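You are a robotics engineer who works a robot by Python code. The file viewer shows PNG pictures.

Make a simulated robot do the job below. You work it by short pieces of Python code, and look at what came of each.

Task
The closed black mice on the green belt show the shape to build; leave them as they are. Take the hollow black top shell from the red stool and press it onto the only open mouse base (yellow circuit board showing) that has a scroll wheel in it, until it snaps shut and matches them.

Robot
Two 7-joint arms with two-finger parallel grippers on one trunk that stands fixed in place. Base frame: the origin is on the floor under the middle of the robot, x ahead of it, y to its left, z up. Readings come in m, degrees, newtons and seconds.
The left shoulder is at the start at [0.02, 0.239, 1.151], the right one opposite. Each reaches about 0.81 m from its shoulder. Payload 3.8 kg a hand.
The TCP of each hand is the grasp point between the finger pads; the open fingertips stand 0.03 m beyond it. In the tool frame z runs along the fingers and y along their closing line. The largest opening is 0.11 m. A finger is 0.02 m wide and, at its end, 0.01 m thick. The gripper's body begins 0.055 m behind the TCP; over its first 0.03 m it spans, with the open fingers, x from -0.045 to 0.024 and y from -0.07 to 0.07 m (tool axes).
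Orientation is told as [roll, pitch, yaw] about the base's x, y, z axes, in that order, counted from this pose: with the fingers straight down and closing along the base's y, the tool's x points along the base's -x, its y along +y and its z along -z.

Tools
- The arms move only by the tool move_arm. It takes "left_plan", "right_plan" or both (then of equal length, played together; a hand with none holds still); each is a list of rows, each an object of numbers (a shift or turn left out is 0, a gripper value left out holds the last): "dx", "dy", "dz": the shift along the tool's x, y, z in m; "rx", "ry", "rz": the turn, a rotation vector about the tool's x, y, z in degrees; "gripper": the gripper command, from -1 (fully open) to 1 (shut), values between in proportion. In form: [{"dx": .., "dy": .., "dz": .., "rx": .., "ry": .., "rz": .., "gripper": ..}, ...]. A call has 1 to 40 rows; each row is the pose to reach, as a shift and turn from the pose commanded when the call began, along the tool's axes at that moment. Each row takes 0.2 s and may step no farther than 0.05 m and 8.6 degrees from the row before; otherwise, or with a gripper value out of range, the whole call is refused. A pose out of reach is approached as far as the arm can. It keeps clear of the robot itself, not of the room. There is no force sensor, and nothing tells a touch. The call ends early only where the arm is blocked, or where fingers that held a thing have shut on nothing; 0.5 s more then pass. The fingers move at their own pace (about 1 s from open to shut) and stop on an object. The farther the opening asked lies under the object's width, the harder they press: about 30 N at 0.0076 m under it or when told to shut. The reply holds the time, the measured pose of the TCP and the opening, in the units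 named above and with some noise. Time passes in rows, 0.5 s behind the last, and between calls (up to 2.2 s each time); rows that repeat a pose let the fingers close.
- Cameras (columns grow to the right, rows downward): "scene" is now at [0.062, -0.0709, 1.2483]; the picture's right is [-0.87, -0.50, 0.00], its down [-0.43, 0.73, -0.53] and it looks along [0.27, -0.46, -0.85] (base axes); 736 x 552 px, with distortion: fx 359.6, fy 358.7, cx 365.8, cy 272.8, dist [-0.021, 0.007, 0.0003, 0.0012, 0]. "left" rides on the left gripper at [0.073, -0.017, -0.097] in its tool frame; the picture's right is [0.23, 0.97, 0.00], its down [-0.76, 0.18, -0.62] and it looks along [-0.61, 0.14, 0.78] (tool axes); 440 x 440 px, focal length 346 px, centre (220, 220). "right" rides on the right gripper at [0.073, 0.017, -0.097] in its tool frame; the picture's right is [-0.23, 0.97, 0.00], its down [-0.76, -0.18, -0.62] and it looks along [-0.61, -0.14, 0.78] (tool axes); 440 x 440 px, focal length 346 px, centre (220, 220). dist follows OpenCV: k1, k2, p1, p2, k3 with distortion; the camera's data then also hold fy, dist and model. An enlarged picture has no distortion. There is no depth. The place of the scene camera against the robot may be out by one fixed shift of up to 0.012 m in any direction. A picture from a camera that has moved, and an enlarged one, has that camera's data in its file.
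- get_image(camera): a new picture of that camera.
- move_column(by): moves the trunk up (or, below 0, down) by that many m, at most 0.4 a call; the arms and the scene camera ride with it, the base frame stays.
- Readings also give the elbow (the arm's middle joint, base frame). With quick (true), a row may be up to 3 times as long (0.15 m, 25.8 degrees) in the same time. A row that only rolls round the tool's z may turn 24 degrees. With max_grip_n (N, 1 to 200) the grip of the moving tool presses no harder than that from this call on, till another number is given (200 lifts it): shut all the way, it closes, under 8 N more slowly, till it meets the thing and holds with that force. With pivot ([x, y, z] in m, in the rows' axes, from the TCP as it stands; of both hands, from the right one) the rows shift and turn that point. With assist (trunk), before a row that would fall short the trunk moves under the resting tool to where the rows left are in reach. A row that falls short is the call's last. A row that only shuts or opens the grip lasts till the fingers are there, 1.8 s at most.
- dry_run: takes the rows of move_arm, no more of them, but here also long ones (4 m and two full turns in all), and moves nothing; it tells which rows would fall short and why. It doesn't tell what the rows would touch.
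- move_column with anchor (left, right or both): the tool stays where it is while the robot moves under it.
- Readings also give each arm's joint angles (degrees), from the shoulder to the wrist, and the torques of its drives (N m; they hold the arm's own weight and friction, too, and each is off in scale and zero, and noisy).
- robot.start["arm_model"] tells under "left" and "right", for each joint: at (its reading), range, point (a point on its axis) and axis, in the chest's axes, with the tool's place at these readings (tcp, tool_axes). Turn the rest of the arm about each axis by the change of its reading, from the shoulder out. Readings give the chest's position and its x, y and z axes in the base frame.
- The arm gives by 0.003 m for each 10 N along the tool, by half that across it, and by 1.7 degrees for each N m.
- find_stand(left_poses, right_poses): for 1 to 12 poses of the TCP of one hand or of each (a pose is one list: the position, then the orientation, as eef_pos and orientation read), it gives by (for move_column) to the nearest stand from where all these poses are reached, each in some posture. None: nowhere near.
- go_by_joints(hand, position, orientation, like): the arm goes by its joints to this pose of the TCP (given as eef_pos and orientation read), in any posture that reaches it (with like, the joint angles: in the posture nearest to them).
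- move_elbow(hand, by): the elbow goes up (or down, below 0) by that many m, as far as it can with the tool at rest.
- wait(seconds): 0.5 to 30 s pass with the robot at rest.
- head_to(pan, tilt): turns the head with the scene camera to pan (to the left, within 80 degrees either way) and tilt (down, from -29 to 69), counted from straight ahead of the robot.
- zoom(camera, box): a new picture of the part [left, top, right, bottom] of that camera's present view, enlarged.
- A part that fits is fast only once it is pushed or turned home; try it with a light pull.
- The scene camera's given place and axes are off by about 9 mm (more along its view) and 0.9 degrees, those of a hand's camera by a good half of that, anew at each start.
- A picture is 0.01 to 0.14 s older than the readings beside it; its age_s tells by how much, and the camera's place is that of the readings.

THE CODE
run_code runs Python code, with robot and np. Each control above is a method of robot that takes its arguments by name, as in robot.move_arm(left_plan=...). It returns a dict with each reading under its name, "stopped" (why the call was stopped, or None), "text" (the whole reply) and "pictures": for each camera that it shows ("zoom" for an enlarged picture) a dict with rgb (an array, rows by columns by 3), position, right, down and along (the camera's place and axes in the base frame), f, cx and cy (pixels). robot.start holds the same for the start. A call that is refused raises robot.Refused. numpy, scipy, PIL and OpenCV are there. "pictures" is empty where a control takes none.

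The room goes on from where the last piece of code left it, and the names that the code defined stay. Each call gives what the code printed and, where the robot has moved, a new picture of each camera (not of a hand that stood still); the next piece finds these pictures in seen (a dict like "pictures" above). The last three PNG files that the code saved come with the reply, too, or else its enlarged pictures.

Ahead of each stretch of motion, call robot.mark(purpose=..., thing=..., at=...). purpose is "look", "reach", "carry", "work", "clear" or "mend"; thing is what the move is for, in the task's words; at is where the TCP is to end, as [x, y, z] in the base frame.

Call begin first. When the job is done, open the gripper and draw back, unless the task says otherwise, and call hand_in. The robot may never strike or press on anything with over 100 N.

Request:
begin()

```text
The code runs in /workdir/runs/start0.
clock: 0.0
left_eef_pos: [0.4831, -0.0554, 1.0557]
left_orientation: [0.0, 0.0, 0.0]
left_opening: 0.1099
left_joint angles: [83.2, -6.2, -58.6, 64.2, 68.3, -115.2, 63.7]
left_joint torques: [19.02, -1.05, 5.03, 2.22, -0.15, 0.08, -0.04]
left_elbow: [0.3362, 0.1779, 1.1289]
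right_eef_pos: [0.348, -0.4665, 1.0528]
right_orientation: [0.0, 0.1, 0.1]
right_opening: 0.11
right_joint angles: [-6.0, 107.8, 9.2, 108.6, 107.6, -87.0, 20.5]
right_joint torques: [7.38, 11.36, 6.35, -3.16, -0.02, -0.01, -0.23]
right_elbow: [0.0621, -0.5448, 1.2486]
trunk travel left (down, up): [-0.247, 0.323]
chest position: [0.0005, 0.0001, 1.1508]
chest axes: [[1.0, -0.0004, 0.0], [0.0004, 1.0, 0.0], [0.0, 0.0, 1.0]]
head pan, tilt: [-59.9, 58.1]
at 0 s; pictures: scene, right, left
```

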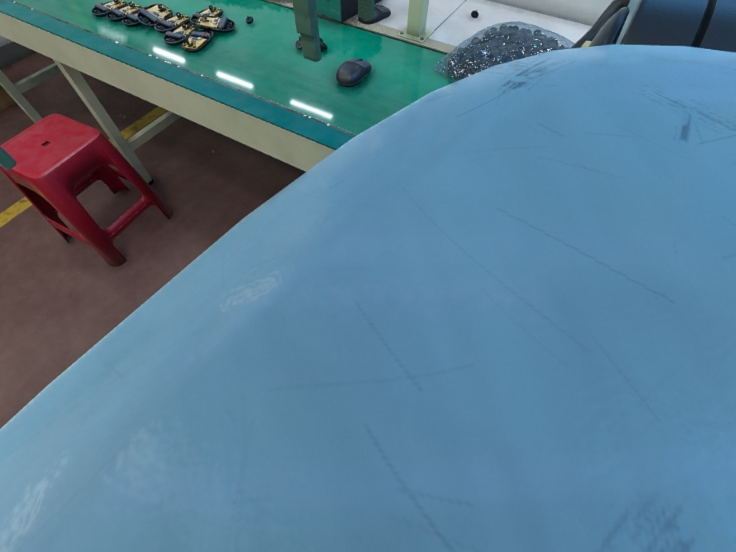

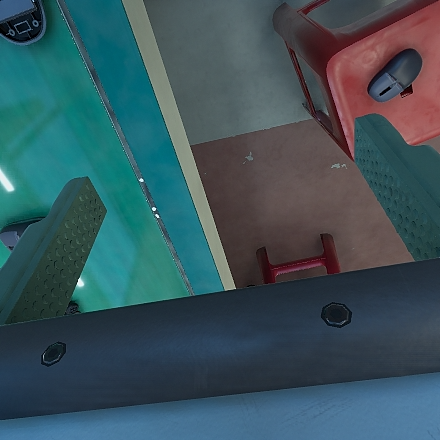

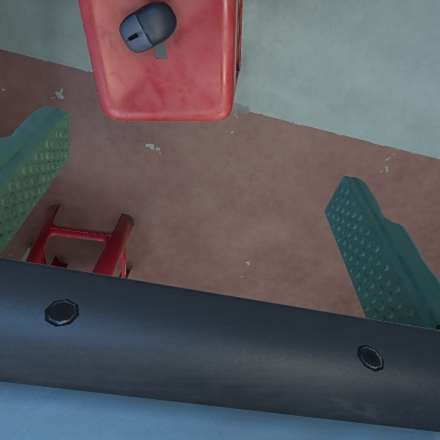

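```python
s=robot.start
for k,v in s.items():
    if k not in('pictures',):
        print(k, ':', v)
for c,p in s['pictures'].items():
    print(c,{k:(v if k!='rgb' else v.shape) for k,v in p.items()})
print([m for m in dir(robot) if not m.startswith('_')])
```

```text
stopped : None
text : clock: 0.0
left_eef_pos: [0.4831, -0.0554, 1.0557]
left_orientation: [0.0, 0.0, 0.0]
left_opening: 0.1099
left_joint angles: [83.2, -6.2, -58.6, 64.2, 68.3, -115.2, 63.7]
left_joint torques: [19.02, -1.05, 5.03, 2.22, -0.15, 0.08, -0.04]
left_elbow: [0.3362, 0.1779, 1.1289]
right_eef_pos: [0.348, -0.4665, 1.0528]
right_orientation: [0.0, 0.1, 0.1]
right_opening: 0.11
right_joint angles: [-6.0, 107.8, 9.2, 108.6, 107.6, -87.0, 20.5]
right_joint torques: [7.38, 11.36, 6.35, -3.16, -0.02, -0.01, -0.23]
right_elbow: [0.0621, -0.5448, 1.2486]
trunk travel left (down, up): [-0.247, 0.323]
chest position: [0.0005, 0.0001, 1.1508]
chest axes: [[1.0, -0.0004, 0.0], [0.0004, 1.0, 0.0], [0.0, 0.0, 1.0]]
head pan, tilt: [-59.9, 58.1]
clock : 0.0
left_eef_pos : [0.4831, -0.0554, 1.0557]
left_orientation : [0.0, 0.0, 0.0]
left_opening : 0.1099
left_joint angles : [83.2, -6.2, -58.6, 64.2, 68.3, -115.2, 63.7]
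left_joint torques : [19.02, -1.05, 5.03, 2.22, -0.15, 0.08, -0.04]
left_elbow : [0.3362, 0.1779, 1.1289]
right_eef_pos : [0.348, -0.4665, 1.0528]
right_orientation : [0.0, 0.1, 0.1]
right_opening : 0.11
right_joint angles : [-6.0, 107.8, 9.2, 108.6, 107.6, -87.0, 20.5]
right_joint torques : [7.38, 11.36, 6.35, -3.16, -0.02, -0.01, -0.23]
right_elbow : [0.0621, -0.5448, 1.2486]
trunk travel left (down, up) : [-0.247, 0.323]
chest position : [0.0005, 0.0001, 1.1508]
chest axes : [[1.0, -0.0004, 0.0], [0.0004, 1.0, 0.0], [0.0, 0.0, 1.0]]
head pan, tilt : [-59.9, 58.1]
arm_model : {'left': {'at': [83.25, -6.22, -58.6, 64.25, 68.3, -115.17, 63.67], 'range': [[-66.0, 170.0], [-23.0, 147.0], [-147.0, 147.0], [2.0, 144.0], [-164.0, 164.0], [-115.0, 115.0], [-172.0, 172.0]], 'point': [[0.02, 0.1698, 0.0], [0.02, 0.2388, 0.0], [0.1155, 0.2283, -0.0113], [0.3374, 0.1788, -0.0221], [0.4023, 0.1096, 0.0085], [0.4835, -0.0546, 0.0945], [0.4835, -0.0546, 0.0395]], 'axis': [[0.0, -1.0, 0.0], [0.1176, 0.0, 0.9931], [-0.9872, 0.1083, 0.1169], [-0.1564, -0.518, -0.841], [-0.4014, 0.8113, -0.4251], [-0.8963, -0.4435, 0.0001], [0.0002, -0.0001, 1.0]], 'slides': [False, False, False, False, False, False, False], 'tcp': [0.4835, -0.0546, -0.0955], 'tool_axes': [[-1.0, 0.0, 0.0002], [0.0, 1.0, 0.0001], [-0.0002, 0.0001, -1.0]]}, 'right': {'at': [-6.0, 107.76, 9.15, 108.61, 107.63, -87.02, 20.54], 'range': [[-66.0, 170.0], [-23.0, 147.0], [-147.0, 147.0], [2.0, 144.0], [-164.0, 164.0], [-115.0, 115.0], [-172.0, 172.0]], 'point': [[0.02, -0.1698, 0.0], [0.02, -0.2388, 0.0], [0.0231, -0.3309, 0.0293], [0.0598, -0.5444, 0.0992], [0.1592, -0.5373, 0.1032], [0.3485, -0.4665, 0.0927], [0.3485, -0.4665, 0.0377]], 'axis': [[0.0, -1.0, 0.0], [-0.9945, 0.0, 0.1045], [0.0319, -0.9523, 0.3033], [-0.06, 0.3011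, 0.9517], [0.9353, 0.3499, -0.0518], [0.3504, -0.9366, 0.0002], [0.0002, -0.0001, -1.0]], 'slides': [False, False, False, False, False, False, False], 'tcp': [0.3485, -0.4665, -0.0973], 'tool_axes': [[-1.0, 0.0004, -0.0002], [0.0004, 1.0, -0.0001], [0.0002, -0.0001, -1.0]]}}
scene {'position': array([ 0.062 , -0.0709,  1.2483]), 'right': array([-0.8651, -0.5016,  0.    ]), 'down': array([-0.4258,  0.7345, -0.5283]), 'along': array([ 0.265 , -0.457 , -0.8491]), 'f': 359.6, 'cx': 365.8, 'cy': 272.8, 'fy': 358.7, 'dist': array([-0.021 ,  0.007 ,  0.0003,  0.0012,  0.    ]), 'model': 'radial', 'age_s': 0.041, 'rgb': (552, 736, 3)}
right {'position': array([ 0.2757, -0.4497,  1.1511]), 'right': array([2.277e-01, 9.738e-01, 5.000e-04]), 'down': array([ 0.7616, -0.1784,  0.623 ]), 'along': array([ 0.6067, -0.1415, -0.7822]), 'f': 346.2, 'cx': 220.0, 'cy': 220.0, 'age_s': 0.024, 'rgb': (440, 440, 3)}
left {'position': array([ 0.4098, -0.072 ,  1.1528]), 'right': array([-0.2277,  0.9737, -0.0012]), 'down': array([0.7619, 0.179 , 0.6225]), 'along': array([ 0.6063,  0.1407, -0.7826]), 'f': 346.2, 'cx': 220.0, 'cy': 220.0, 'age_s': 0.019, 'rgb': (440, 440, 3)}
['Refused', 'start']
at 0 s; pictures: none, as the robot has not moved
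```

```python
from PIL import Image
import cv2
def save(p,name):
    Image.fromarray(p['rgb'] if isinstance(p,dict) else p).save(name)
Z={}
r=robot.zoom(camera='left',box=[105,0,195,90]); Z['L0']=r['pictures']['zoom']; print(r['text']); print({k:(v if k!='rgb' else v.shape) for k,v in Z['L0'].items()})
r=robot.zoom(camera='right',box=[350,30,440,120]); Z['R0']=r['pictures']['zoom']
r=robot.zoom(camera='scene',box=[80,0,280,100]); Z['S0']=r['pictures']['zoom']
save(Z['L0'],'a.png');save(Z['R0'],'b.png');save(Z['S0'],'c.png')
```

```text
4.89 times; it has an f, cx and cy of its own
{'position': array([ 0.4098, -0.072 ,  1.1528]), 'right': array([-0.2277,  0.9737, -0.0012]), 'down': array([0.7619, 0.179 , 0.6225]), 'along': array([ 0.6063,  0.1407, -0.7826]), 'f': 1692.6, 'cx': 562.2, 'cy': 1075.6, 'age_s': 0.019, 'rgb': (440, 440, 3)}
at 0 s; pictures: a.png, b.png, c.png
```

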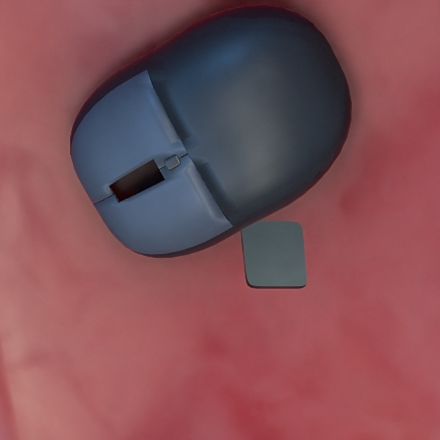

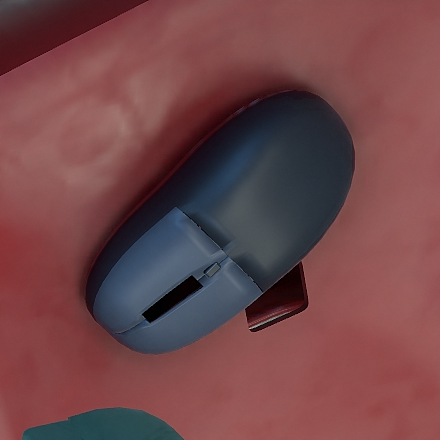

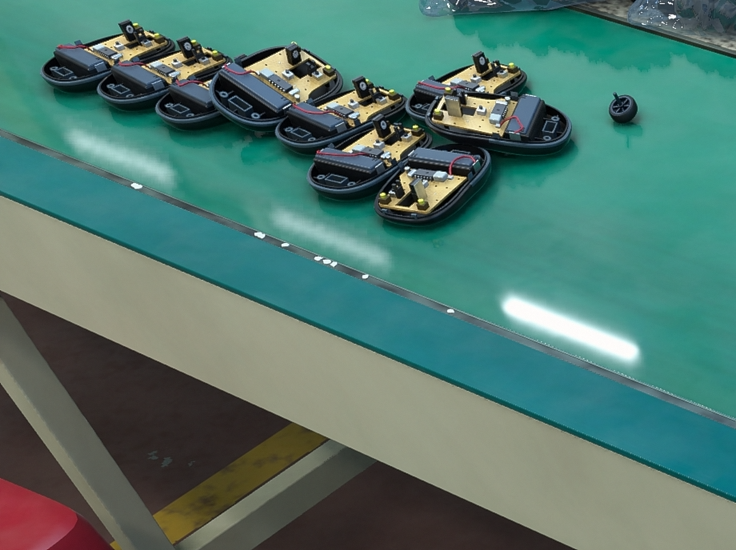

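```python
r=robot.zoom(camera='right',box=[0,0,80,80]); Z['R1']=r['pictures']['zoom']
r=robot.zoom(camera='right',box=[0,200,120,320]); Z['R2']=r['pictures']['zoom']
r=robot.zoom(camera='scene',box=[280,0,480,150]); Z['S1']=r['pictures']['zoom']
save(Z['R1'],'a.png');save(Z['R2'],'b.png');save(Z['S1'],'c.png')
def ray(p,u,v):
    f=p['f']; fy=p.get('fy',f)
    x=(u-p['cx'])/f; y=(v-p['cy'])/fy
    if p.get('dist') is not None and np.any(p['dist']):
        K=np.array([[f,0,p['cx']],[0,fy,p['cy']],[0,0,1]])
        x,y=cv2.undistortPoints(np.array([[[u,v]]],float),K,np.array(p['dist'])).ravel()
    d=np.array(p['along'])+x*np.array(p['right'])+y*np.array(p['down'])
    return np.array(p['position']),d/np.linalg.norm(d)
def onz(p,u,v,z):
    o,d=ray(p,u,v); return o+d*(z-o[2])/d[2]
def tri(obs):
    A=np.zeros((3,3));b=np.zeros(3);R=[]
    for p,u,v in obs:
        o,d=ray(p,u,v);M=np.eye(3)-np.outer(d,d);A+=M;b+=M@o;R.append((o,M))
    X=np.linalg.solve(A,b)
    return X,[float(np.linalg.norm(M@(X-o))) for o,M in R]
def proj(p,X):
    d=np.array(X)-np.array(p['position'])
    z=d@np.array(p['along'])
    return np.stack([p['cx']+p['f']*(d@np.array(p['right']))/z,p['cy']+p.get('fy',p['f'])*(d@np.array(p['down']))/z],-1)
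np.set_printoptions(precision=4,suppress=True)
for n,a,b in [('dpi',(173,162),(212,270)),('slot front',(115,194),(146,319)),('slot rear',(159,168),(198,280)),('seamA',(147,71),(177,208)),('seamB',(232,226),(263,292)),('hole1',(305,287),(309,308)),('hole2',(249,286),(249,331))]:
    print(n,tri([(Z['L0'],*a),(Z['R0'],*b)]))
```

```text
dpi (array([ 0.5555, -0.1789,  0.4821]), [0.0027307376571393278, 0.002730737657139445])
slot front (array([ 0.5726, -0.1997,  0.4741]), [0.0026179917689941054, 0.0026179917689943184])
slot rear (array([ 0.5586, -0.1836,  0.4814]), [0.00283089561712254, 0.0028308956171225206])
seamA (array([ 0.5307, -0.1912,  0.4761]), [0.0025536391385075873, 0.002553639138507291])
seamB (array([ 0.572 , -0.1567,  0.4767]), [0.003560651229900247, 0.0035606512299003103])
hole1 (array([ 0.5915, -0.1295,  0.4575]), [0.00374652817817975, 0.003746528178179552])
hole2 (array([ 0.5971, -0.1509,  0.454 ]), [0.0035841999265213416, 0.003584199926521694])
at 0 s; pictures: a.png, b.png, c.png
```

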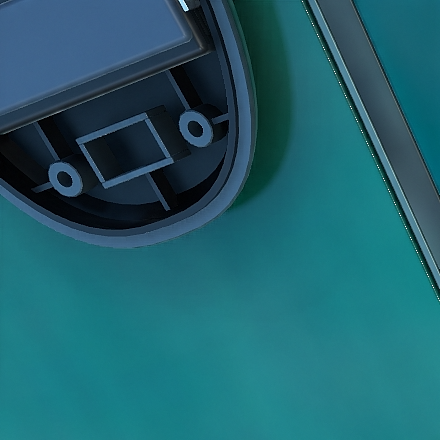

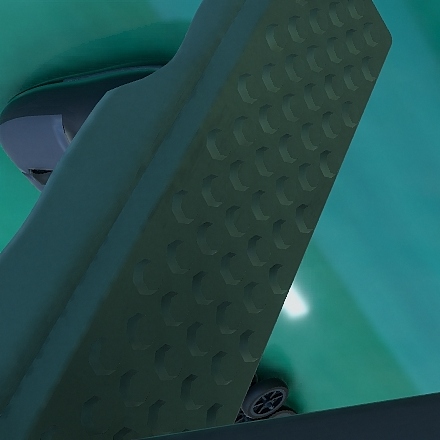

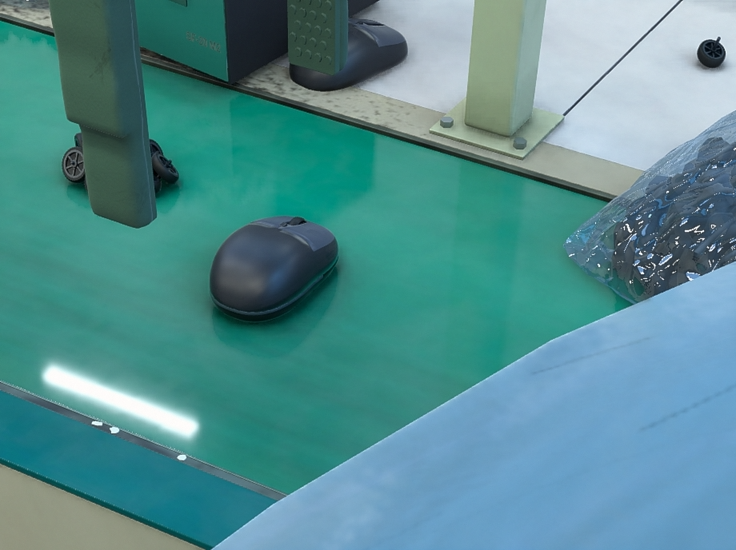

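```python
robot.mark(purpose='look',thing='top shell on the red stool',at=[0.348,-0.4665,1.0528])
r=robot.head_to(pan=-18,tilt=48); print(r['text'])
```

```text
clock: 1.5
left_eef_pos: [0.4831, -0.0554, 1.0557]
left_orientation: [0.0, 0.0, 0.0]
left_opening: 0.1099
left_joint angles: [83.3, -6.2, -58.6, 64.2, 68.3, -115.2, 63.6]
left_joint torques: [18.95, -1.31, 5.17, 2.0, -0.16, 0.07, -0.06]
left_elbow: [0.3362, 0.1779, 1.1289]
right_eef_pos: [0.3482, -0.4664, 1.0528]
right_orientation: [0.0, 0.1, 0.1]
right_opening: 0.11
right_joint angles: [-6.0, 107.8, 9.1, 108.6, 107.6, -87.0, 20.6]
right_joint torques: [7.33, 11.34, 6.5, -3.18, -0.02, -0.01, -0.22]
right_elbow: [0.0621, -0.5448, 1.2486]
trunk travel left (down, up): [-0.247, 0.323]
chest position: [0.0005, 0.0001, 1.1508]
chest axes: [[1.0, 0.0, 0.0], [0.0, 1.0, 0.0], [0.0, 0.0, 1.0]]
head pan, tilt: [-18.0, 48.1]
at 1 s; pictures: scene
```

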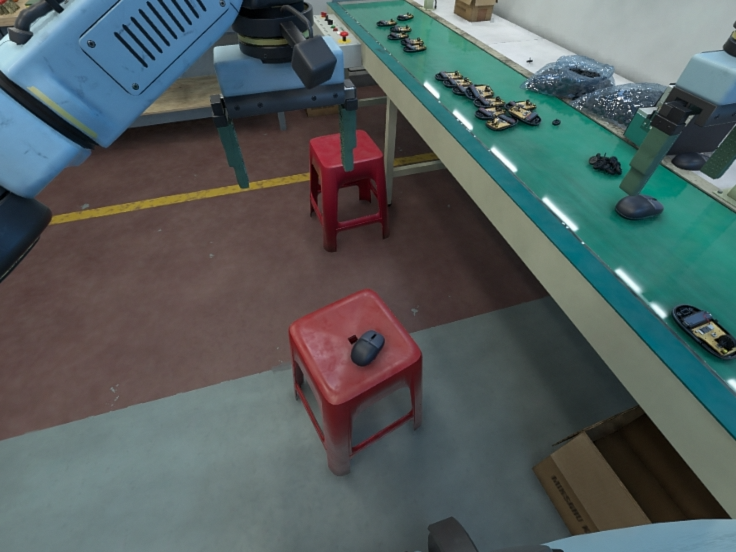

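```python
S1=seen['scene']; print({k:v for k,v in S1.items() if k!='rgb'})
Z['S2']=robot.zoom(camera='scene',box=[616,285,736,375])['pictures']['zoom']
Z['S3']=robot.zoom(camera='scene',box=[306,303,426,393])['pictures']['zoom']
Z['S4']=robot.zoom(camera='scene',box=[576,145,696,235])['pictures']['zoom']
save(Z['S2'],'a.png');save(Z['S3'],'b.png');save(Z['S4'],'c.png')
```

```text
{'position': array([ 0.1116, -0.0294,  1.2638]), 'right': array([-0.3083, -0.9513,  0.    ]), 'down': array([-0.7079,  0.2294, -0.668 ]), 'along': array([ 0.6355, -0.206 , -0.7442]), 'f': 359.6, 'cx': 365.8, 'cy': 272.8, 'fy': 358.7, 'dist': array([-0.021 ,  0.007 ,  0.0003,  0.0012,  0.    ]), 'model': 'radial', 'age_s': 0.035}
at 1 s; pictures: a.png, b.png, c.png
```

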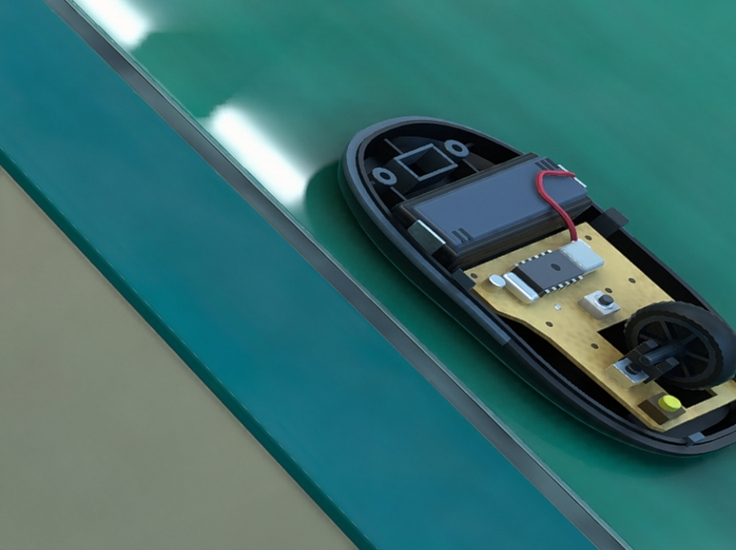

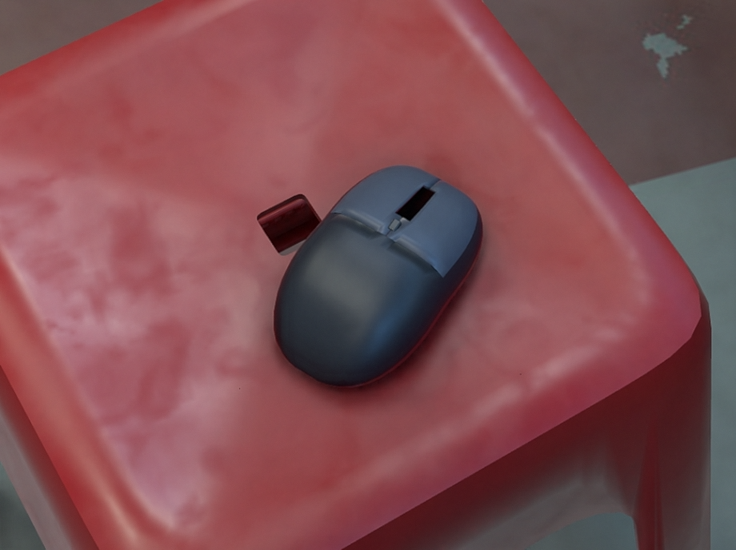

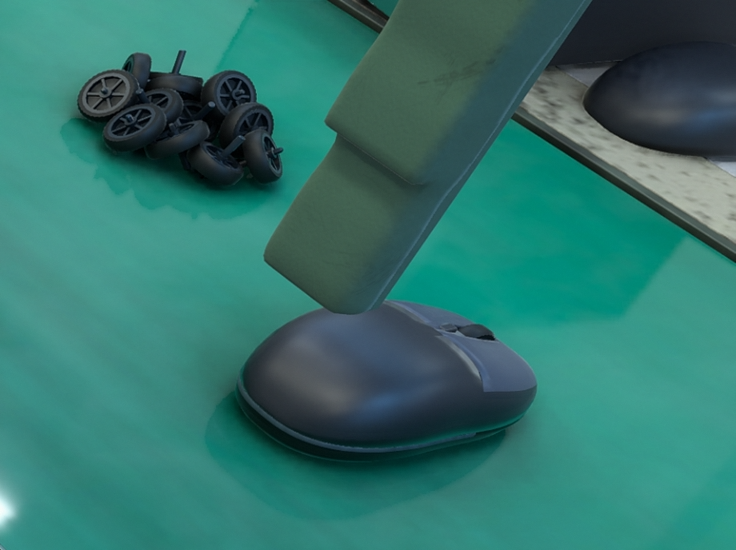

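```python
for n,a,b in [('boss-y',(65,178),(456,148)),('boss+y',(195,130),(384,176)),('box1',(77,141),(431,144)),('box2',(145,113),(395,159)),('box3',(173,162),(420,180)),('box4',(105,187),(456,165))]:
    print(n,tri([(Z['R1'],*a),(Z['S2'],*b)]))
for n,a,b,c in [('dpi',(173,162),(212,270),(396,224)),('slot front',(115,194),(146,319),(428,190)),('slot rear',(159,168),(198,280),(403,217)),('seamA',(147,71),(177,208),(443,278)),('seamB',(232,226),(263,292),(329,212))]:
    print(n,tri([(Z['L0'],*a),(Z['R0'],*b),(Z['S3'],*c)]),tri([(Z['R0'],*b),(Z['S3'],*c)])[0],tri([(Z['L0'],*a),(Z['S3'],*c)])[0])
for n,u,z in [('rear',(385,121),.77),('front tab',(697,437),.77),('dpi sw',(604,299),.775),('tab-y',(612,220),.775),('tab+y',(463,278),.775),('box',(426,162),.775)]:
    print(n,onz(Z['S2'],*u,z))
Z['S5']=robot.zoom(camera='scene',box=[425,55,565,160])['pictures']['zoom']
Z['S6']=robot.zoom(camera='scene',box=[350,0,470,90])['pictures']['zoom']
save(Z['S5'],'a.png');save(Z['S6'],'b.png')
```

```text
boss-y (array([ 0.2899, -0.6696,  0.7654]), [0.006041149660689674, 0.006041149660689691])
boss+y (array([ 0.2886, -0.6422,  0.7653]), [0.005758966018096825, 0.005758966018096632])
box1 (array([ 0.2882, -0.6596,  0.7704]), [0.002428706145572845, 0.0024287061455729123])
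box2 (array([ 0.2872, -0.6452,  0.7707]), [0.0023048606515035618, 0.0023048606515034156])
box3 (array([ 0.2887, -0.6514,  0.7632]), [0.0096947782768125, 0.009694778276812425])
box4 (array([ 0.2896, -0.6662,  0.7627]), [0.009660721859860414, 0.009660721859860503])
dpi (array([ 0.5535, -0.1817,  0.4912]), [0.0042942661316549705, 0.004176074773489662, 0.004107679639989869]) [ 0.5481 -0.1843  0.4994] [ 0.556  -0.1821  0.4906]
slot front (array([ 0.5707, -0.2019,  0.4818]), [0.0037903102509277073, 0.0037686057021455483, 0.003535624575679443]) [ 0.5655 -0.204   0.4893] [ 0.5737 -0.2028  0.4794]
slot rear (array([ 0.5567, -0.1861,  0.4897]), [0.004015550905049073, 0.004140198051238533, 0.00374027358401116]) [ 0.5515 -0.1884  0.4974] [ 0.5596 -0.1868  0.4881]
seamA (array([ 0.529 , -0.1936,  0.4837]), [0.0039782378241030175, 0.00355824260145402, 0.003630285315127624]) [ 0.5241 -0.1958  0.4915] [ 0.5321 -0.1947  0.4802]
seamB (array([ 0.5702, -0.1593,  0.4854]), [0.0040129830590418455, 0.00515656832262198, 0.00365372400556888]) [ 0.5648 -0.1616  0.4927] [ 0.5732 -0.1597  0.485 ]
rear [ 0.2965 -0.6563  0.77  ]
front tab [ 0.1954 -0.6452  0.77  ]
dpi sw [ 0.2319 -0.6543  0.775 ]
tab-y [ 0.25   -0.6796  0.775 ]
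tab+y [ 0.2483 -0.6247  0.775 ]
box [ 0.2803 -0.6485  0.775 ]
at 1 s; pictures: a.png, b.png
```

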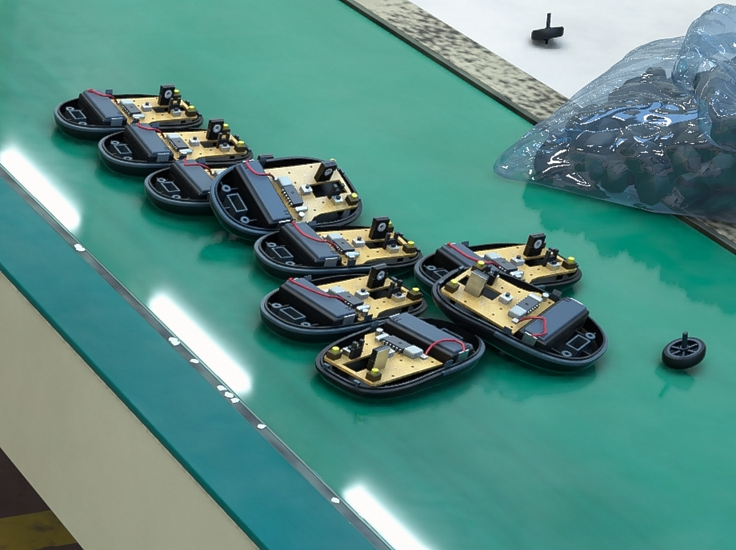

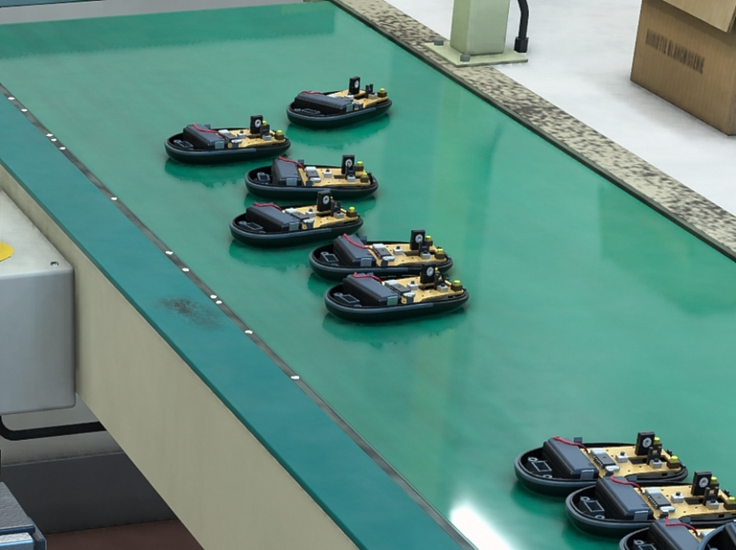

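```python
from scipy.spatial.transform import Rotation as Rot, Slerp
from scipy.optimize import least_squares
for u in [(736,440),(600,296),(450,132)]: print('edge',onz(S1,*u,0.76))
R0=np.diag([-1.,1,-1])
def Rori(o): return Rot.from_euler('xyz',o,degrees=True).as_matrix()@R0
def oriR(R): return Rot.from_matrix(R@R0.T).as_euler('xyz',degrees=True)
AM=robot.start['arm_model']
def fk(hand,q,chest=(0.0005,0.0001,1.1508)):
    m=AM[hand];R=np.eye(3);t=np.zeros(3);pts=[]
    for i in range(7):
        a=np.array(m['axis'][i]);p=np.array(m['point'][i])
        pts.append(R@p+t+chest)
        Ri=Rot.from_rotvec(a/np.linalg.norm(a)*np.radians(q[i]-m['at'][i])).as_matrix()
        t=R@(p-Ri@p)+t;R=R@Ri
    return R@np.array(m['tcp'])+t+chest,R@np.array(m['tool_axes']).T,np.array(pts)
def ik(hand,pos,ori,q0,cz):
    m=AM[hand];lo,hi=np.array(m['range']).T;Rt=Rori(ori)
    def f(q):
        p,R,_=fk(hand,q,(0,0,cz))
        return np.r_[(p-pos)*1000,Rot.from_matrix(R@Rt.T).as_rotvec()*300,(q-q0)*0.01]
    s=least_squares(f,np.clip(q0,lo+.1,hi-.1),bounds=(lo,hi));return s.x,np.linalg.norm(s.fun[:6])
q0=np.array(AM['right']['at'])
for cz in (0.904,0.93,0.96,1.0):
    for yaw in (130,-50):
        q,e=ik('right',np.array([0.547,-0.172,0.49]),[0,0,yaw],np.array([50,30,0,40,60,-60,25-yaw]),cz);print(cz,yaw,q.round(0),round(e,1),fk('right',q,(0,0,cz))[2][3])
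    for yaw in (-5,-185):
      for z in (0.79,0.88):
        q,e=ik('right',np.array([0.25,-0.652,z]),[0,0,yaw],np.r_[q0[:6],-20-yaw],cz);print('   place',cz,yaw,z,q.round(0),round(e,1),fk('right',q,(0,0,cz))[2][3])
for g,p in((130,-5),(-50,175)):
    print(robot.find_stand(right_poses=[[0.547,-0.172,0.485,0,0,g],[0.547,-0.172,0.6,0,0,g],[0.25,-0.652,0.79,0,0,p],[0.25,-0.652,0.88,0,0,p]])['text'])
```

```text
edge [ 0.1024 -0.5469  0.76  ]
edge [ 0.3596 -0.5501  0.76  ]
edge [ 0.9937 -0.5738  0.76  ]
0.904 130 [  47.   11.  -40.   55.   35.  -91. -105.] 0.0 [ 0.2692 -0.2806  0.7016]
0.904 -50 [ 47.  11. -40.  55.  35. -91.  75.] 0.0 [ 0.2692 -0.2806  0.7016]
   place 0.904 -5 0.79 [ 20. 121. -42.  90. 120. -73. -16.] 0.0 [-0.0114 -0.5254  1.0512]
   place 0.904 -5 0.88 [ 25. 120. -30.  84. 117. -91. -15.] 0.0 [-0.0199 -0.5246  1.0507]
   place 0.904 -185 0.79 [ 20. 121. -42.  90. 120. -73. 164.] 0.0 [-0.0115 -0.5254  1.0512]
   place 0.904 -185 0.88 [ 25. 120. -30.  84. 117. -91. 165.] 0.0 [-0.0199 -0.5246  1.0508]
0.93 130 [  46.    9.  -40.   50.   33.  -86. -107.] 0.0 [ 0.2682 -0.2706  0.7245]
0.93 -50 [ 46.   9. -40.  50.  33. -86.  73.] 0.0 [ 0.2682 -0.2706  0.7246]
   place 0.93 -5 0.79 [ 18. 120. -44.  91. 120. -69. -16.] 0.0 [-0.0051 -0.5276  1.0742]
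   place 0.93 -5 0.88 [ 24. 121. -35.  86. 119. -86. -15.] 0.0 [-0.02   -0.5237  1.0785]
   place 0.93 -185 0.79 [ 18. 120. -44.  91. 120. -69. 164.] 0.0 [-0.0052 -0.5276  1.0742]
   place 0.93 -185 0.88 [ 24. 121. -35.  86. 119. -86. 165.] 0.0 [-0.0201 -0.5237  1.0785]
0.96 130 [  46.    6.  -39.   42.   32.  -80. -110.] 0.0 [ 0.2697 -0.2557  0.7546]
0.96 -50 [ 46.   6. -39.  42.  32. -80.  70.] 0.0 [ 0.2697 -0.2557  0.7547]
   place 0.96 -5 0.79 [ 15. 119. -46.  92. 120. -64. -16.] 0.0 [ 0.0036 -0.5309  1.0986]
   place 0.96 -5 0.88 [ 23. 121. -39.  89. 119. -80. -16.] 0.0 [-0.0174 -0.5238  1.1089]
   place 0.96 -185 0.79 [ 15. 119. -46.  92. 120. -64. 164.] 0.0 [ 0.0036 -0.5309  1.0987]
   place 0.96 -185 0.88 [ 23. 121. -39.  89. 119. -80. 164.] 0.0 [-0.0174 -0.5238  1.109 ]
1.0 130 [  50.   -0.  -36.   22.   29.  -69. -116.] 0.0 [ 0.2834 -0.2208  0.8126]
1.0 -50 [ 50.  -0. -36.  22.  29. -69.  64.] 0.0 [ 0.2834 -0.2209  0.8126]
   place 1.0 -5 0.79 [ 10. 117. -47.  92. 120. -57. -16.] 0.0 [ 0.0169 -0.5364  1.1274]
   place 1.0 -5 0.88 [ 20. 121. -43.  91. 120. -72. -16.] 0.0 [-0.0101 -0.5259  1.1466]
   place 1.0 -185 0.79 [ 10. 117. -47.  92. 120. -57. 164.] 0.0 [ 0.0168 -0.5364  1.1274]
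   place 1.0 -185 0.88 [ 20. 121. -43.  91. 120. -72. 164.] 0.0 [-0.0101 -0.5258  1.1467]
by: None
by: None
at 1 s; pictures: scene
```

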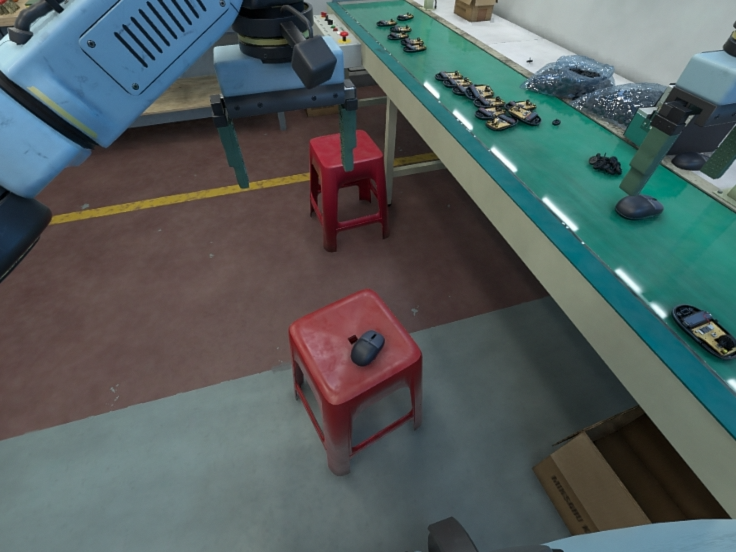

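```python
for P in ([0.547,-0.172,0.485,0,0,130],[0.547,-0.172,0.485,0,0,-50],[0.547,-0.172,0.5,0,0,-50],[0.547,-0.172,0.6,0,0,130],[0.547,-0.172,0.6,0,0,-50],[0.25,-0.652,0.79,0,0,-5],[0.25,-0.652,0.88,0,0,-5],[0.25,-0.652,0.79,0,0,175],[0.25,-0.652,0.88,0,0,175]):
    print(P,robot.find_stand(right_poses=[P])['text'])
print(robot.find_stand(left_poses=[[0.547,-0.172,0.485,0,0,-50]])['text'])
for g,p in((130,-5),(-50,175)):
    print(robot.find_stand(left_poses=[[0.42,0.2,0.9,0,0,0]],right_poses=[[0.547,-0.172,0.485,0,0,g]])['text'])
```

```text
[0.547, -0.172, 0.485, 0, 0, 130] by: None
[0.547, -0.172, 0.485, 0, 0, -50] by: None
[0.547, -0.172, 0.5, 0, 0, -50] by: None
[0.547, -0.172, 0.6, 0, 0, 130] by: -0.2
[0.547, -0.172, 0.6, 0, 0, -50] by: -0.2
[0.25, -0.652, 0.79, 0, 0, -5] by: 0.0
[0.25, -0.652, 0.88, 0, 0, -5] by: 0.0
[0.25, -0.652, 0.79, 0, 0, 175] by: 0.0
[0.25, -0.652, 0.88, 0, 0, 175] by: 0.0
by: None
by: None
by: None
at 1 s; pictures: scene
```

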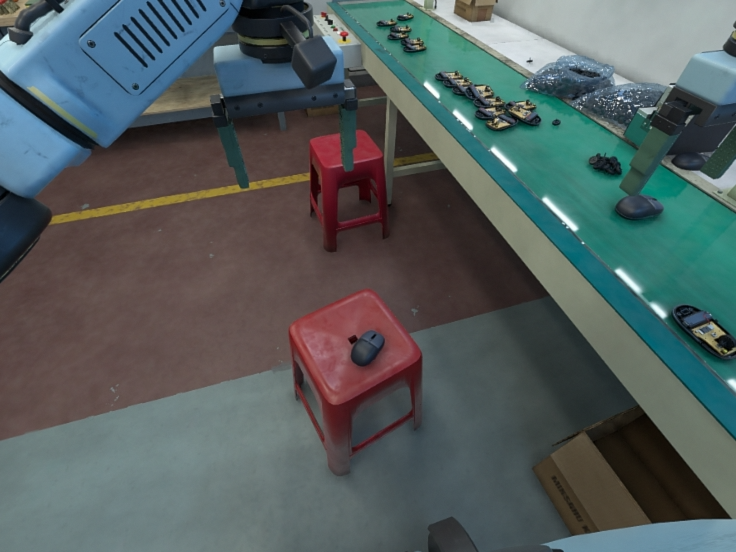

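```python
cmd={'right':(np.array([0.3485,-0.4665,1.0535]),Rori([0,0,0])),'left':(np.array([0.4835,-0.0550,1.0555]),Rori([0,0,0]))}
def row(hand,p,R,g=None):
    p0,Rr=cmd[hand]
    d=Rr.T@(np.array(p)-p0);rv=Rot.from_matrix(Rr.T@R).as_rotvec(degrees=True)
    o=dict(dx=float(d[0]),dy=float(d[1]),dz=float(d[2]),rx=float(rv[0]),ry=float(rv[1]),rz=float(rv[2]))
    if g is not None:o['gripper']=float(g)
    return o
for yaw in (130,-50):
    for dz in (0.247,0.2):
        r=robot.dry_run(right_plan=[row('right',[0.5,-0.3,0.6+dz],Rori([0,0,yaw])),row('right',[0.547,-0.172,0.56+dz],Rori([0,0,yaw])),row('right',[0.547,-0.172,0.485+dz],Rori([0,0,yaw]))])
        print(yaw,dz,r['text'])
        r=robot.dry_run(left_plan=[row('left',[0.43,0.2,1.056],Rori([0,0,0]))]*3,right_plan=[row('right',[0.5,-0.3,0.6+dz],Rori([0,0,yaw])),row('right',[0.547,-0.172,0.56+dz],Rori([0,0,yaw])),row('right',[0.547,-0.172,0.485+dz],Rori([0,0,yaw]))])
        print('   with left aside',r['text'])
for z in (0.52,0.54,0.56,0.58,0.65,0.7):
    print(z,robot.find_stand(right_poses=[[0.547,-0.172,z,0,0,130]])['text'])
```

```text
130 0.247 right hand would fall short: row 1, 2, 3 (row 1: joint 1, 2 at its end (1 is at the shoulder); short by 0.012 m and 5.0 degrees; another posture of the arm reaches the last pose; with assist the robot looks for a place from which the rows are in reach)
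   with left aside right hand would fall short: row 1, 2, 3 (row 1: joint 1, 2 at its end (1 is at the shoulder); short by 0.012 m and 5.0 degrees; another posture of the arm reaches the last pose; with assist the robot looks for a place from which the rows are in reach)
130 0.2 right hand would fall short: row 1, 2, 3 (row 1: joint 1, 2 at its end (1 is at the shoulder); short by 0.046 m and 17.0 degrees; another posture of the arm reaches the last pose; with assist the robot looks for a place from which the rows are in reach)
   with left aside right hand would fall short: row 1, 2, 3 (row 1: joint 1, 2 at its end (1 is at the shoulder); short by 0.046 m and 17.0 degrees; another posture of the arm reaches the last pose; with assist the robot looks for a place from which the rows are in reach)
-50 0.247 right hand would fall short: row 1, 2, 3 (row 1: joint 1, 2 at its end (1 is at the shoulder); short by 0.015 m and 2.0 degrees; another posture of the arm reaches the last pose; with assist the robot looks for a place from which the rows are in reach)
   with left aside right hand would fall short: row 1, 2, 3 (row 1: joint 1, 2 at its end (1 is at the shoulder); short by 0.015 m and 2.0 degrees; another posture of the arm reaches the last pose; with assist the robot looks for a place from which the rows are in reach)
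-50 0.2 right hand would fall short: row 1, 2, 3 (row 1: joint 1, 2 at its end (1 is at the shoulder); short by 0.048 m and 7.0 degrees; another posture of the arm reaches the last pose; with assist the robot looks for a place from which the rows are in reach)
   with left aside right hand would fall short: row 1, 2, 3 (row 1: joint 1, 2 at its end (1 is at the shoulder); short by 0.048 m and 7.0 degrees; another posture of the arm reaches the last pose; with assist the robot looks for a place from which the rows are in reach)
0.52 by: -0.2
0.54 by: -0.2
0.56 by: -0.2
0.58 by: -0.2
0.65 by: -0.2
0.7 by: -0.2
at 1 s; pictures: scene
```

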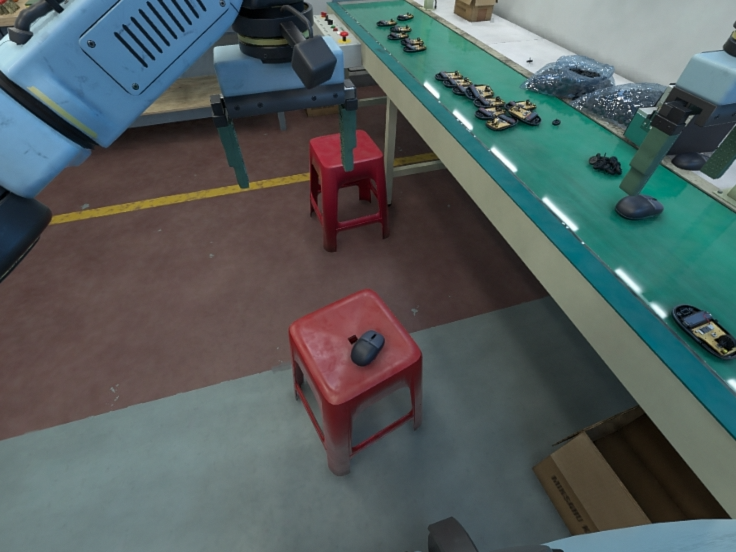

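```python
for like in ([55,35,-25,65,55,-85,-100],[50,25,-40,60,45,-90,-105]):
    q1,e=ik('right',np.array([0.52,-0.285,0.86]),[0,0,130],np.array(like,float),1.1508);print(q1.round(1),e)
    for t in np.linspace(0,1,9):
        q=q0+(q1-q0)*t;p,R,pts=fk('right',q);print(round(t,2),p,oriR(R).round(0),'elbow',pts[3],'wrist',pts[5])
```

```text
[  50.5   33.3  -40.9   80.4   52.8 -105.1 -102.4] 0.0006961473972263223
0.0 [ 0.349  -0.4664  1.0535] [-0. -0. -0.] elbow [ 0.0603 -0.5443  1.25  ] wrist [ 0.349  -0.4664  1.2435]
0.12 [ 0.3496 -0.4997  1.0234] [ 2. -2. 10.] elbow [ 0.0492 -0.5574  1.2002] wrist [ 0.3437 -0.5068  1.2132]
0.25 [ 0.3552 -0.5156  0.9843] [ 3. -4. 22.] elbow [ 0.0507 -0.561   1.1484] wrist [ 0.3471 -0.5302  1.1736]
0.38 [ 0.3686 -0.5129  0.942 ] [ 4. -6. 36.] elbow [ 0.0649 -0.5552  1.0988] wrist [ 0.3615 -0.5343  1.1306]
0.5 [ 0.3904 -0.4921  0.9025] [ 4. -7. 51.] elbow [ 0.0904 -0.5399  1.055 ] wrist [ 0.3866 -0.5185  1.0906]
0.62 [ 0.4193 -0.4555  0.8713] [ 3. -8. 69.] elbow [ 0.1252 -0.5159  1.0202] wrist [ 0.4199 -0.4834  1.0593]
0.75 [ 0.4529 -0.4063  0.8526] [ 1. -7. 88.] elbow [ 0.166  -0.4837  0.9971] wrist [ 0.457  -0.4307  1.041 ]
0.88 [ 0.4877 -0.3482  0.8486] [ -0.  -5. 109.] elbow [ 0.2091 -0.4444  0.9868] wrist [ 0.4925 -0.3633  1.038 ]
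1.0 [ 0.5205 -0.2849  0.86  ] [ -0.  -0. 130.] elbow [ 0.2508 -0.3993  0.9897] wrist [ 0.5205 -0.2849  1.05  ]
[  49.6   32.4  -38.9   80.4   51.2 -106.1 -103.2] 0.001016745631973918
0.0 [ 0.349  -0.4664  1.0535] [-0. -0. -0.] elbow [ 0.0603 -0.5443  1.25  ] wrist [ 0.349  -0.4664  1.2435]
0.12 [ 0.3499 -0.5     1.0236] [ 2. -2. 10.] elbow [ 0.0492 -0.5575  1.1996] wrist [ 0.3437 -0.5068  1.2134]
0.25 [ 0.3556 -0.5163  0.9847] [ 3. -4. 22.] elbow [ 0.0508 -0.561   1.1473] wrist [ 0.3471 -0.5301  1.174 ]
0.38 [ 0.3689 -0.514   0.9423] [ 4. -5. 36.] elbow [ 0.065  -0.5549  1.0971] wrist [ 0.3614 -0.5344  1.1311]
0.5 [ 0.3907 -0.4935  0.9027] [ 4. -7. 51.] elbow [ 0.0905 -0.5392  1.0527] wrist [ 0.3865 -0.5188  1.091 ]
0.62 [ 0.4196 -0.457   0.8714] [ 3. -8. 69.] elbow [ 0.1252 -0.5145  1.0175] wrist [ 0.4197 -0.4839  1.0595]
0.75 [ 0.4531 -0.4077  0.8525] [ 1. -7. 88.] elbow [ 0.1658 -0.4817  0.9937] wrist [ 0.4568 -0.4312  1.041 ]
0.88 [ 0.4879 -0.3491  0.8485] [ -0.  -5. 109.] elbow [ 0.2088 -0.4416  0.9829] wrist [ 0.4923 -0.3637  1.0379]
1.0 [ 0.5205 -0.2849  0.86  ] [  0.  -0. 130.] elbow [ 0.2503 -0.3956  0.9853] wrist [ 0.5205 -0.2849  1.05  ]
at 1 s; pictures: none, as the robot has not moved
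```

```python
robot.mark(purpose='reach',thing='top shell on the red stool',at=[0.52,-0.285,0.63])
r=robot.go_by_joints(hand='right',position=[0.52,-0.285,0.86],orientation=[0,0,130],like=[50.5,33.3,-40.9,80.4,52.8,-105.1,-102.4]);print(r['text'])
if r['stopped'] is None and abs(r['right_eef_pos'][2]-0.86)<0.01 and r['right_elbow'][1]>-0.46:
    r=robot.move_column(by=-0.23);print(r['text'])
last=r
```

```text
clock: 4.6
left_eef_pos: [0.483, -0.0553, 1.0558]
left_orientation: [0.0, 0.0, 0.0]
left_opening: 0.1099
left_joint angles: [83.3, -6.3, -58.6, 64.2, 68.3, -115.2, 63.6]
left_joint torques: [19.02, -1.14, 4.7, 2.15, -0.17, 0.12, 0.0]
left_elbow: [0.3363, 0.1785, 1.1277]
right_eef_pos: [0.5193, -0.2849, 0.8593]
right_orientation: [-0.2, -0.1, 130.1]
right_opening: 0.11
right_joint angles: [50.8, 33.6, -41.5, 80.5, 53.5, -104.8, -102.1]
right_joint torques: [14.94, 1.9, 5.23, 2.25, -0.04, 0.09, -0.16]
right_elbow: [0.2506, -0.4005, 0.9914]
trunk travel left (down, up): [-0.247, 0.323]
chest position: [0.0, 0.0003, 1.1499]
chest axes: [[1.0, 0.0001, 0.0001], [-0.0001, 1.0, 0.0001], [-0.0001, -0.0001, 1.0]]
head pan, tilt: [-18.0, 48.1]
clock: 7.9
left_eef_pos: [0.4832, -0.0552, 0.8253]
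left_orientation: [0.0, 0.0, 0.0]
left_opening: 0.1099
left_joint angles: [83.3, -6.3, -58.3, 64.2, 68.1, -115.4, 63.6]
left_joint torques: [18.95, -1.07, 4.89, 1.72, -0.13, 0.05, -0.05]
left_elbow: [0.3348, 0.1766, 0.8995]
right_eef_pos: [0.5203, -0.285, 0.6304]
right_orientation: [-0.2, -0.1, 130.0]
right_opening: 0.11
right_joint angles: [50.7, 33.5, -41.3, 80.5, 53.3, -104.9, -102.1]
right_joint torques: [15.54, 2.5, 4.87, 2.41, 0.02, -0.04, -0.18]
right_elbow: [0.248, -0.4026, 0.7592]
trunk travel left (down, up): [-0.017, 0.553]
chest position: [0.0002, -0.0001, 0.9201]
chest axes: [[1.0, 0.0, 0.0001], [0.0, 1.0, 0.0], [-0.0001, 0.0, 1.0]]
head pan, tilt: [-18.0, 48.1]
at 8 s; pictures: scene, right, left
```

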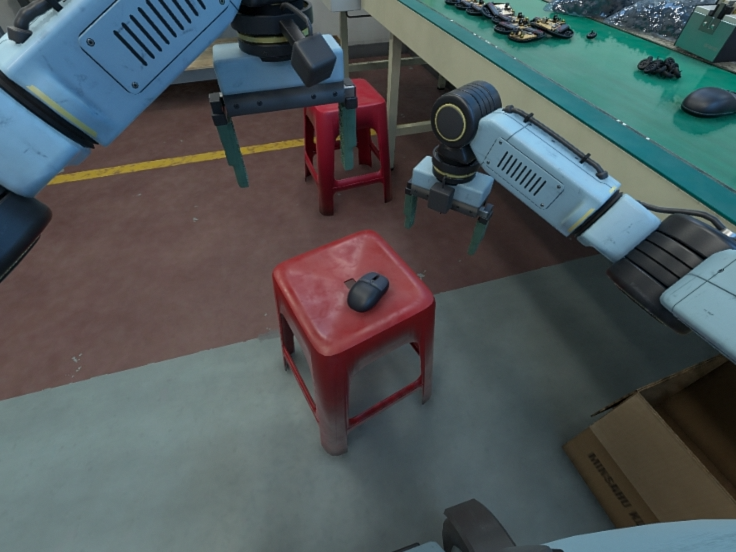

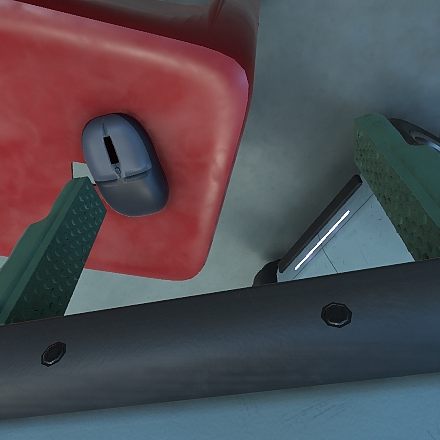

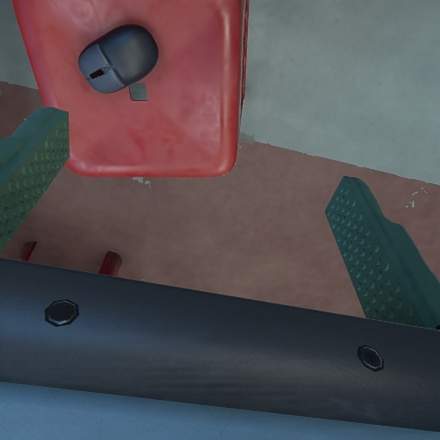

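```python
ST={'L0':robot.start,'R0':robot.start,'R1':robot.start,'R2':robot.start}
def zm(name,cam,box):
    Z[name]=robot.zoom(camera=cam,box=box)['pictures']['zoom'];Z[name]['cam']=cam;ST[name]=last;return Z[name]
for k in Z: Z[k]['cam']={'L':'left','R':'right','S':'scene'}[k[0]]
def up(p,name,s=2):
    im=Image.fromarray(p['rgb'] if isinstance(p,dict) else p);im.resize((im.width*s,im.height*s),Image.BICUBIC).save(name)
F={'R3':seen['right'],'L3':seen['left'],'S7':seen['scene']}
zm('R3','right',[62,102,186,226]);zm('L3','left',[72,17,168,113]);zm('S7','scene',[306,247,426,337])
up(Z['R3'],'a.png');up(Z['L3'],'b.png');save(Z['S7'],'c.png')
```

```text
at 8 s; pictures: a.png, b.png, c.png
```

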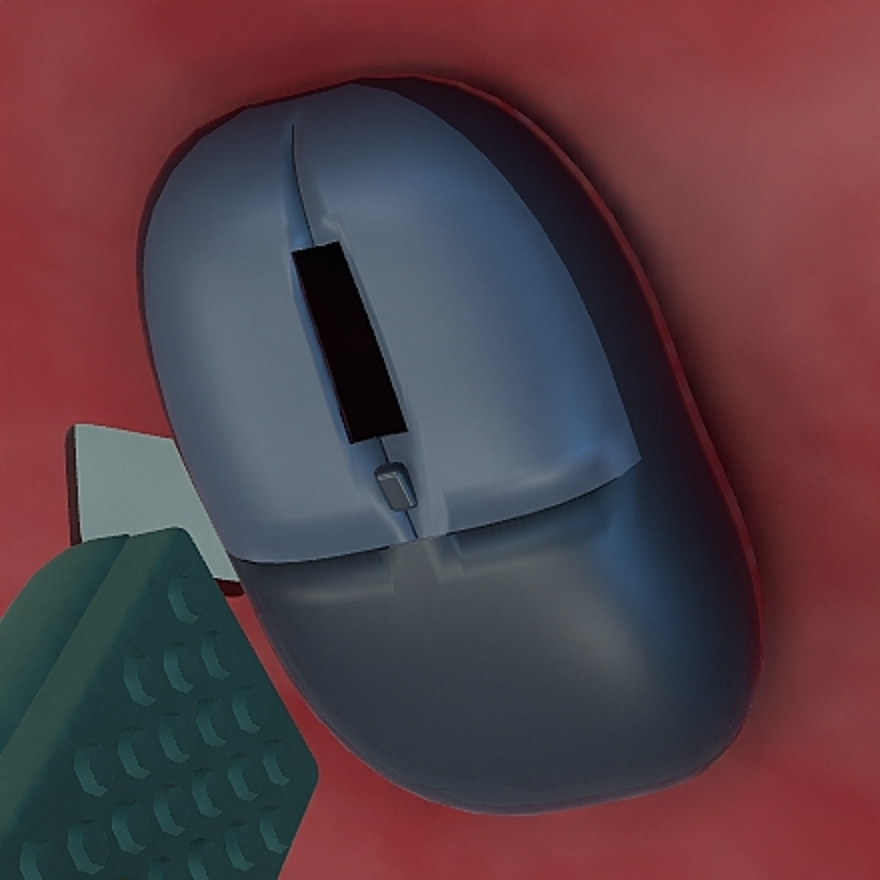

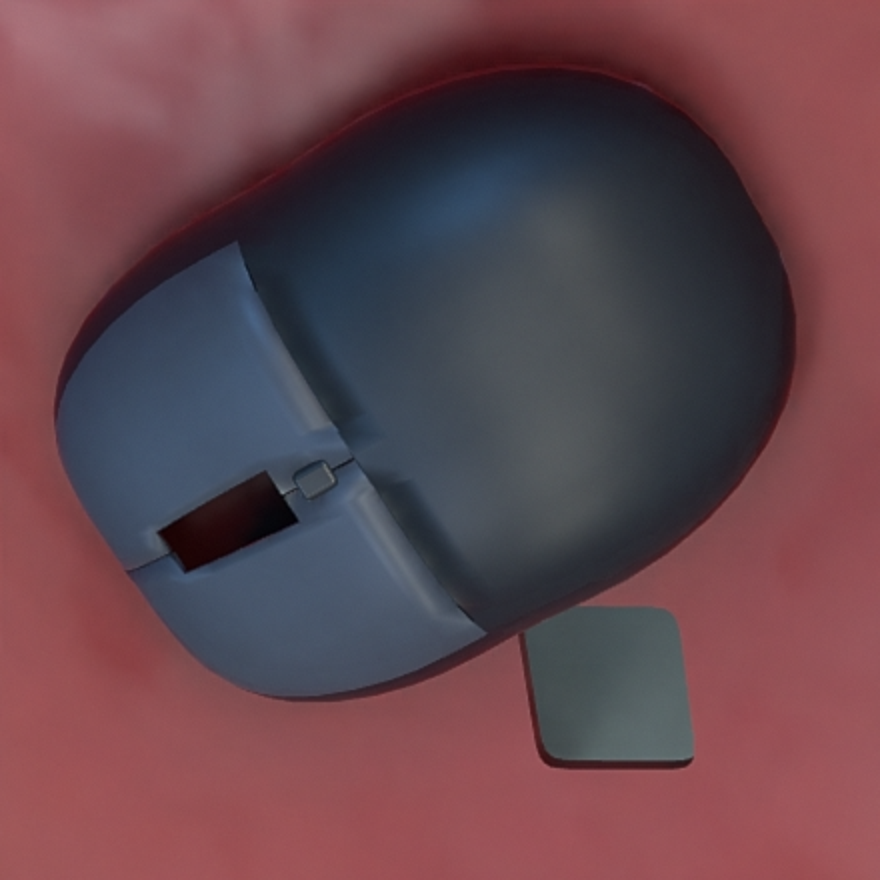

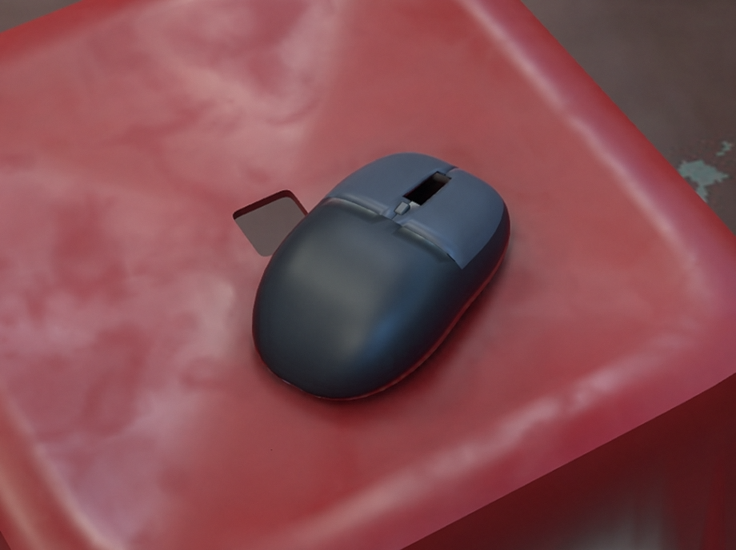

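```python
zm('RfL','right',[0,160,160,320]);zm('RfR','right',[290,100,440,250]);zm('Sg','scene',[385,165,517,264])
up(Z['RfL'],'a.png');up(Z['RfR'],'b.png');up(Z['Sg'],'c.png')
def tool(st,hand='right'): return np.array(st[hand+'_eef_pos']),Rori(st[hand+'_orientation'])
p,R=tool(last)
for y in (-.055,.055):
    for x in (-.01,.01):
        X=p+R@np.array([x,y,.03]);print(x,y,proj(F['R3'],X),2*proj(Z['RfL' if y<0 else 'RfR'],X),2*proj(Z['Sg'],X))
for k in ('R0','R3','RfL'):
    p,R=tool(ST[k]);print(R.T@(Z[k]['position']-p),R.T@Z[k]['right'],R.T@Z[k]['down'],R.T@Z[k]['along'])
```

```text
-0.01 -0.055 [108.0615 212.2508] [594.3061 287.3774] [191.1133 743.7298]
0.01 -0.055 [ 88.1415 175.9644] [484.7404  87.7913] [248.1118 675.7979]
-0.01 0.055 [352.8388 164.0556] [368.7822 375.7672] [823.517  999.3315]
0.01 0.055 [353.0663 119.0579] [370.1172 111.7599] [872.5086 922.492 ]
[ 0.0724  0.0169 -0.0982] [-0.2294  0.9734 -0.0009] [-0.7602 -0.1797 -0.6243] [-0.6078 -0.1426  0.7811]
[ 0.0726  0.0174 -0.0973] [-0.2287  0.9734 -0.0012] [-0.7608 -0.1795 -0.6237] [-0.6074 -0.1418  0.7817]
[ 0.0726  0.0174 -0.0973] [-0.2287  0.9734 -0.0012] [-0.7608 -0.1795 -0.6237] [-0.6074 -0.1418  0.7817]
at 8 s; pictures: a.png, b.png, c.png
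```

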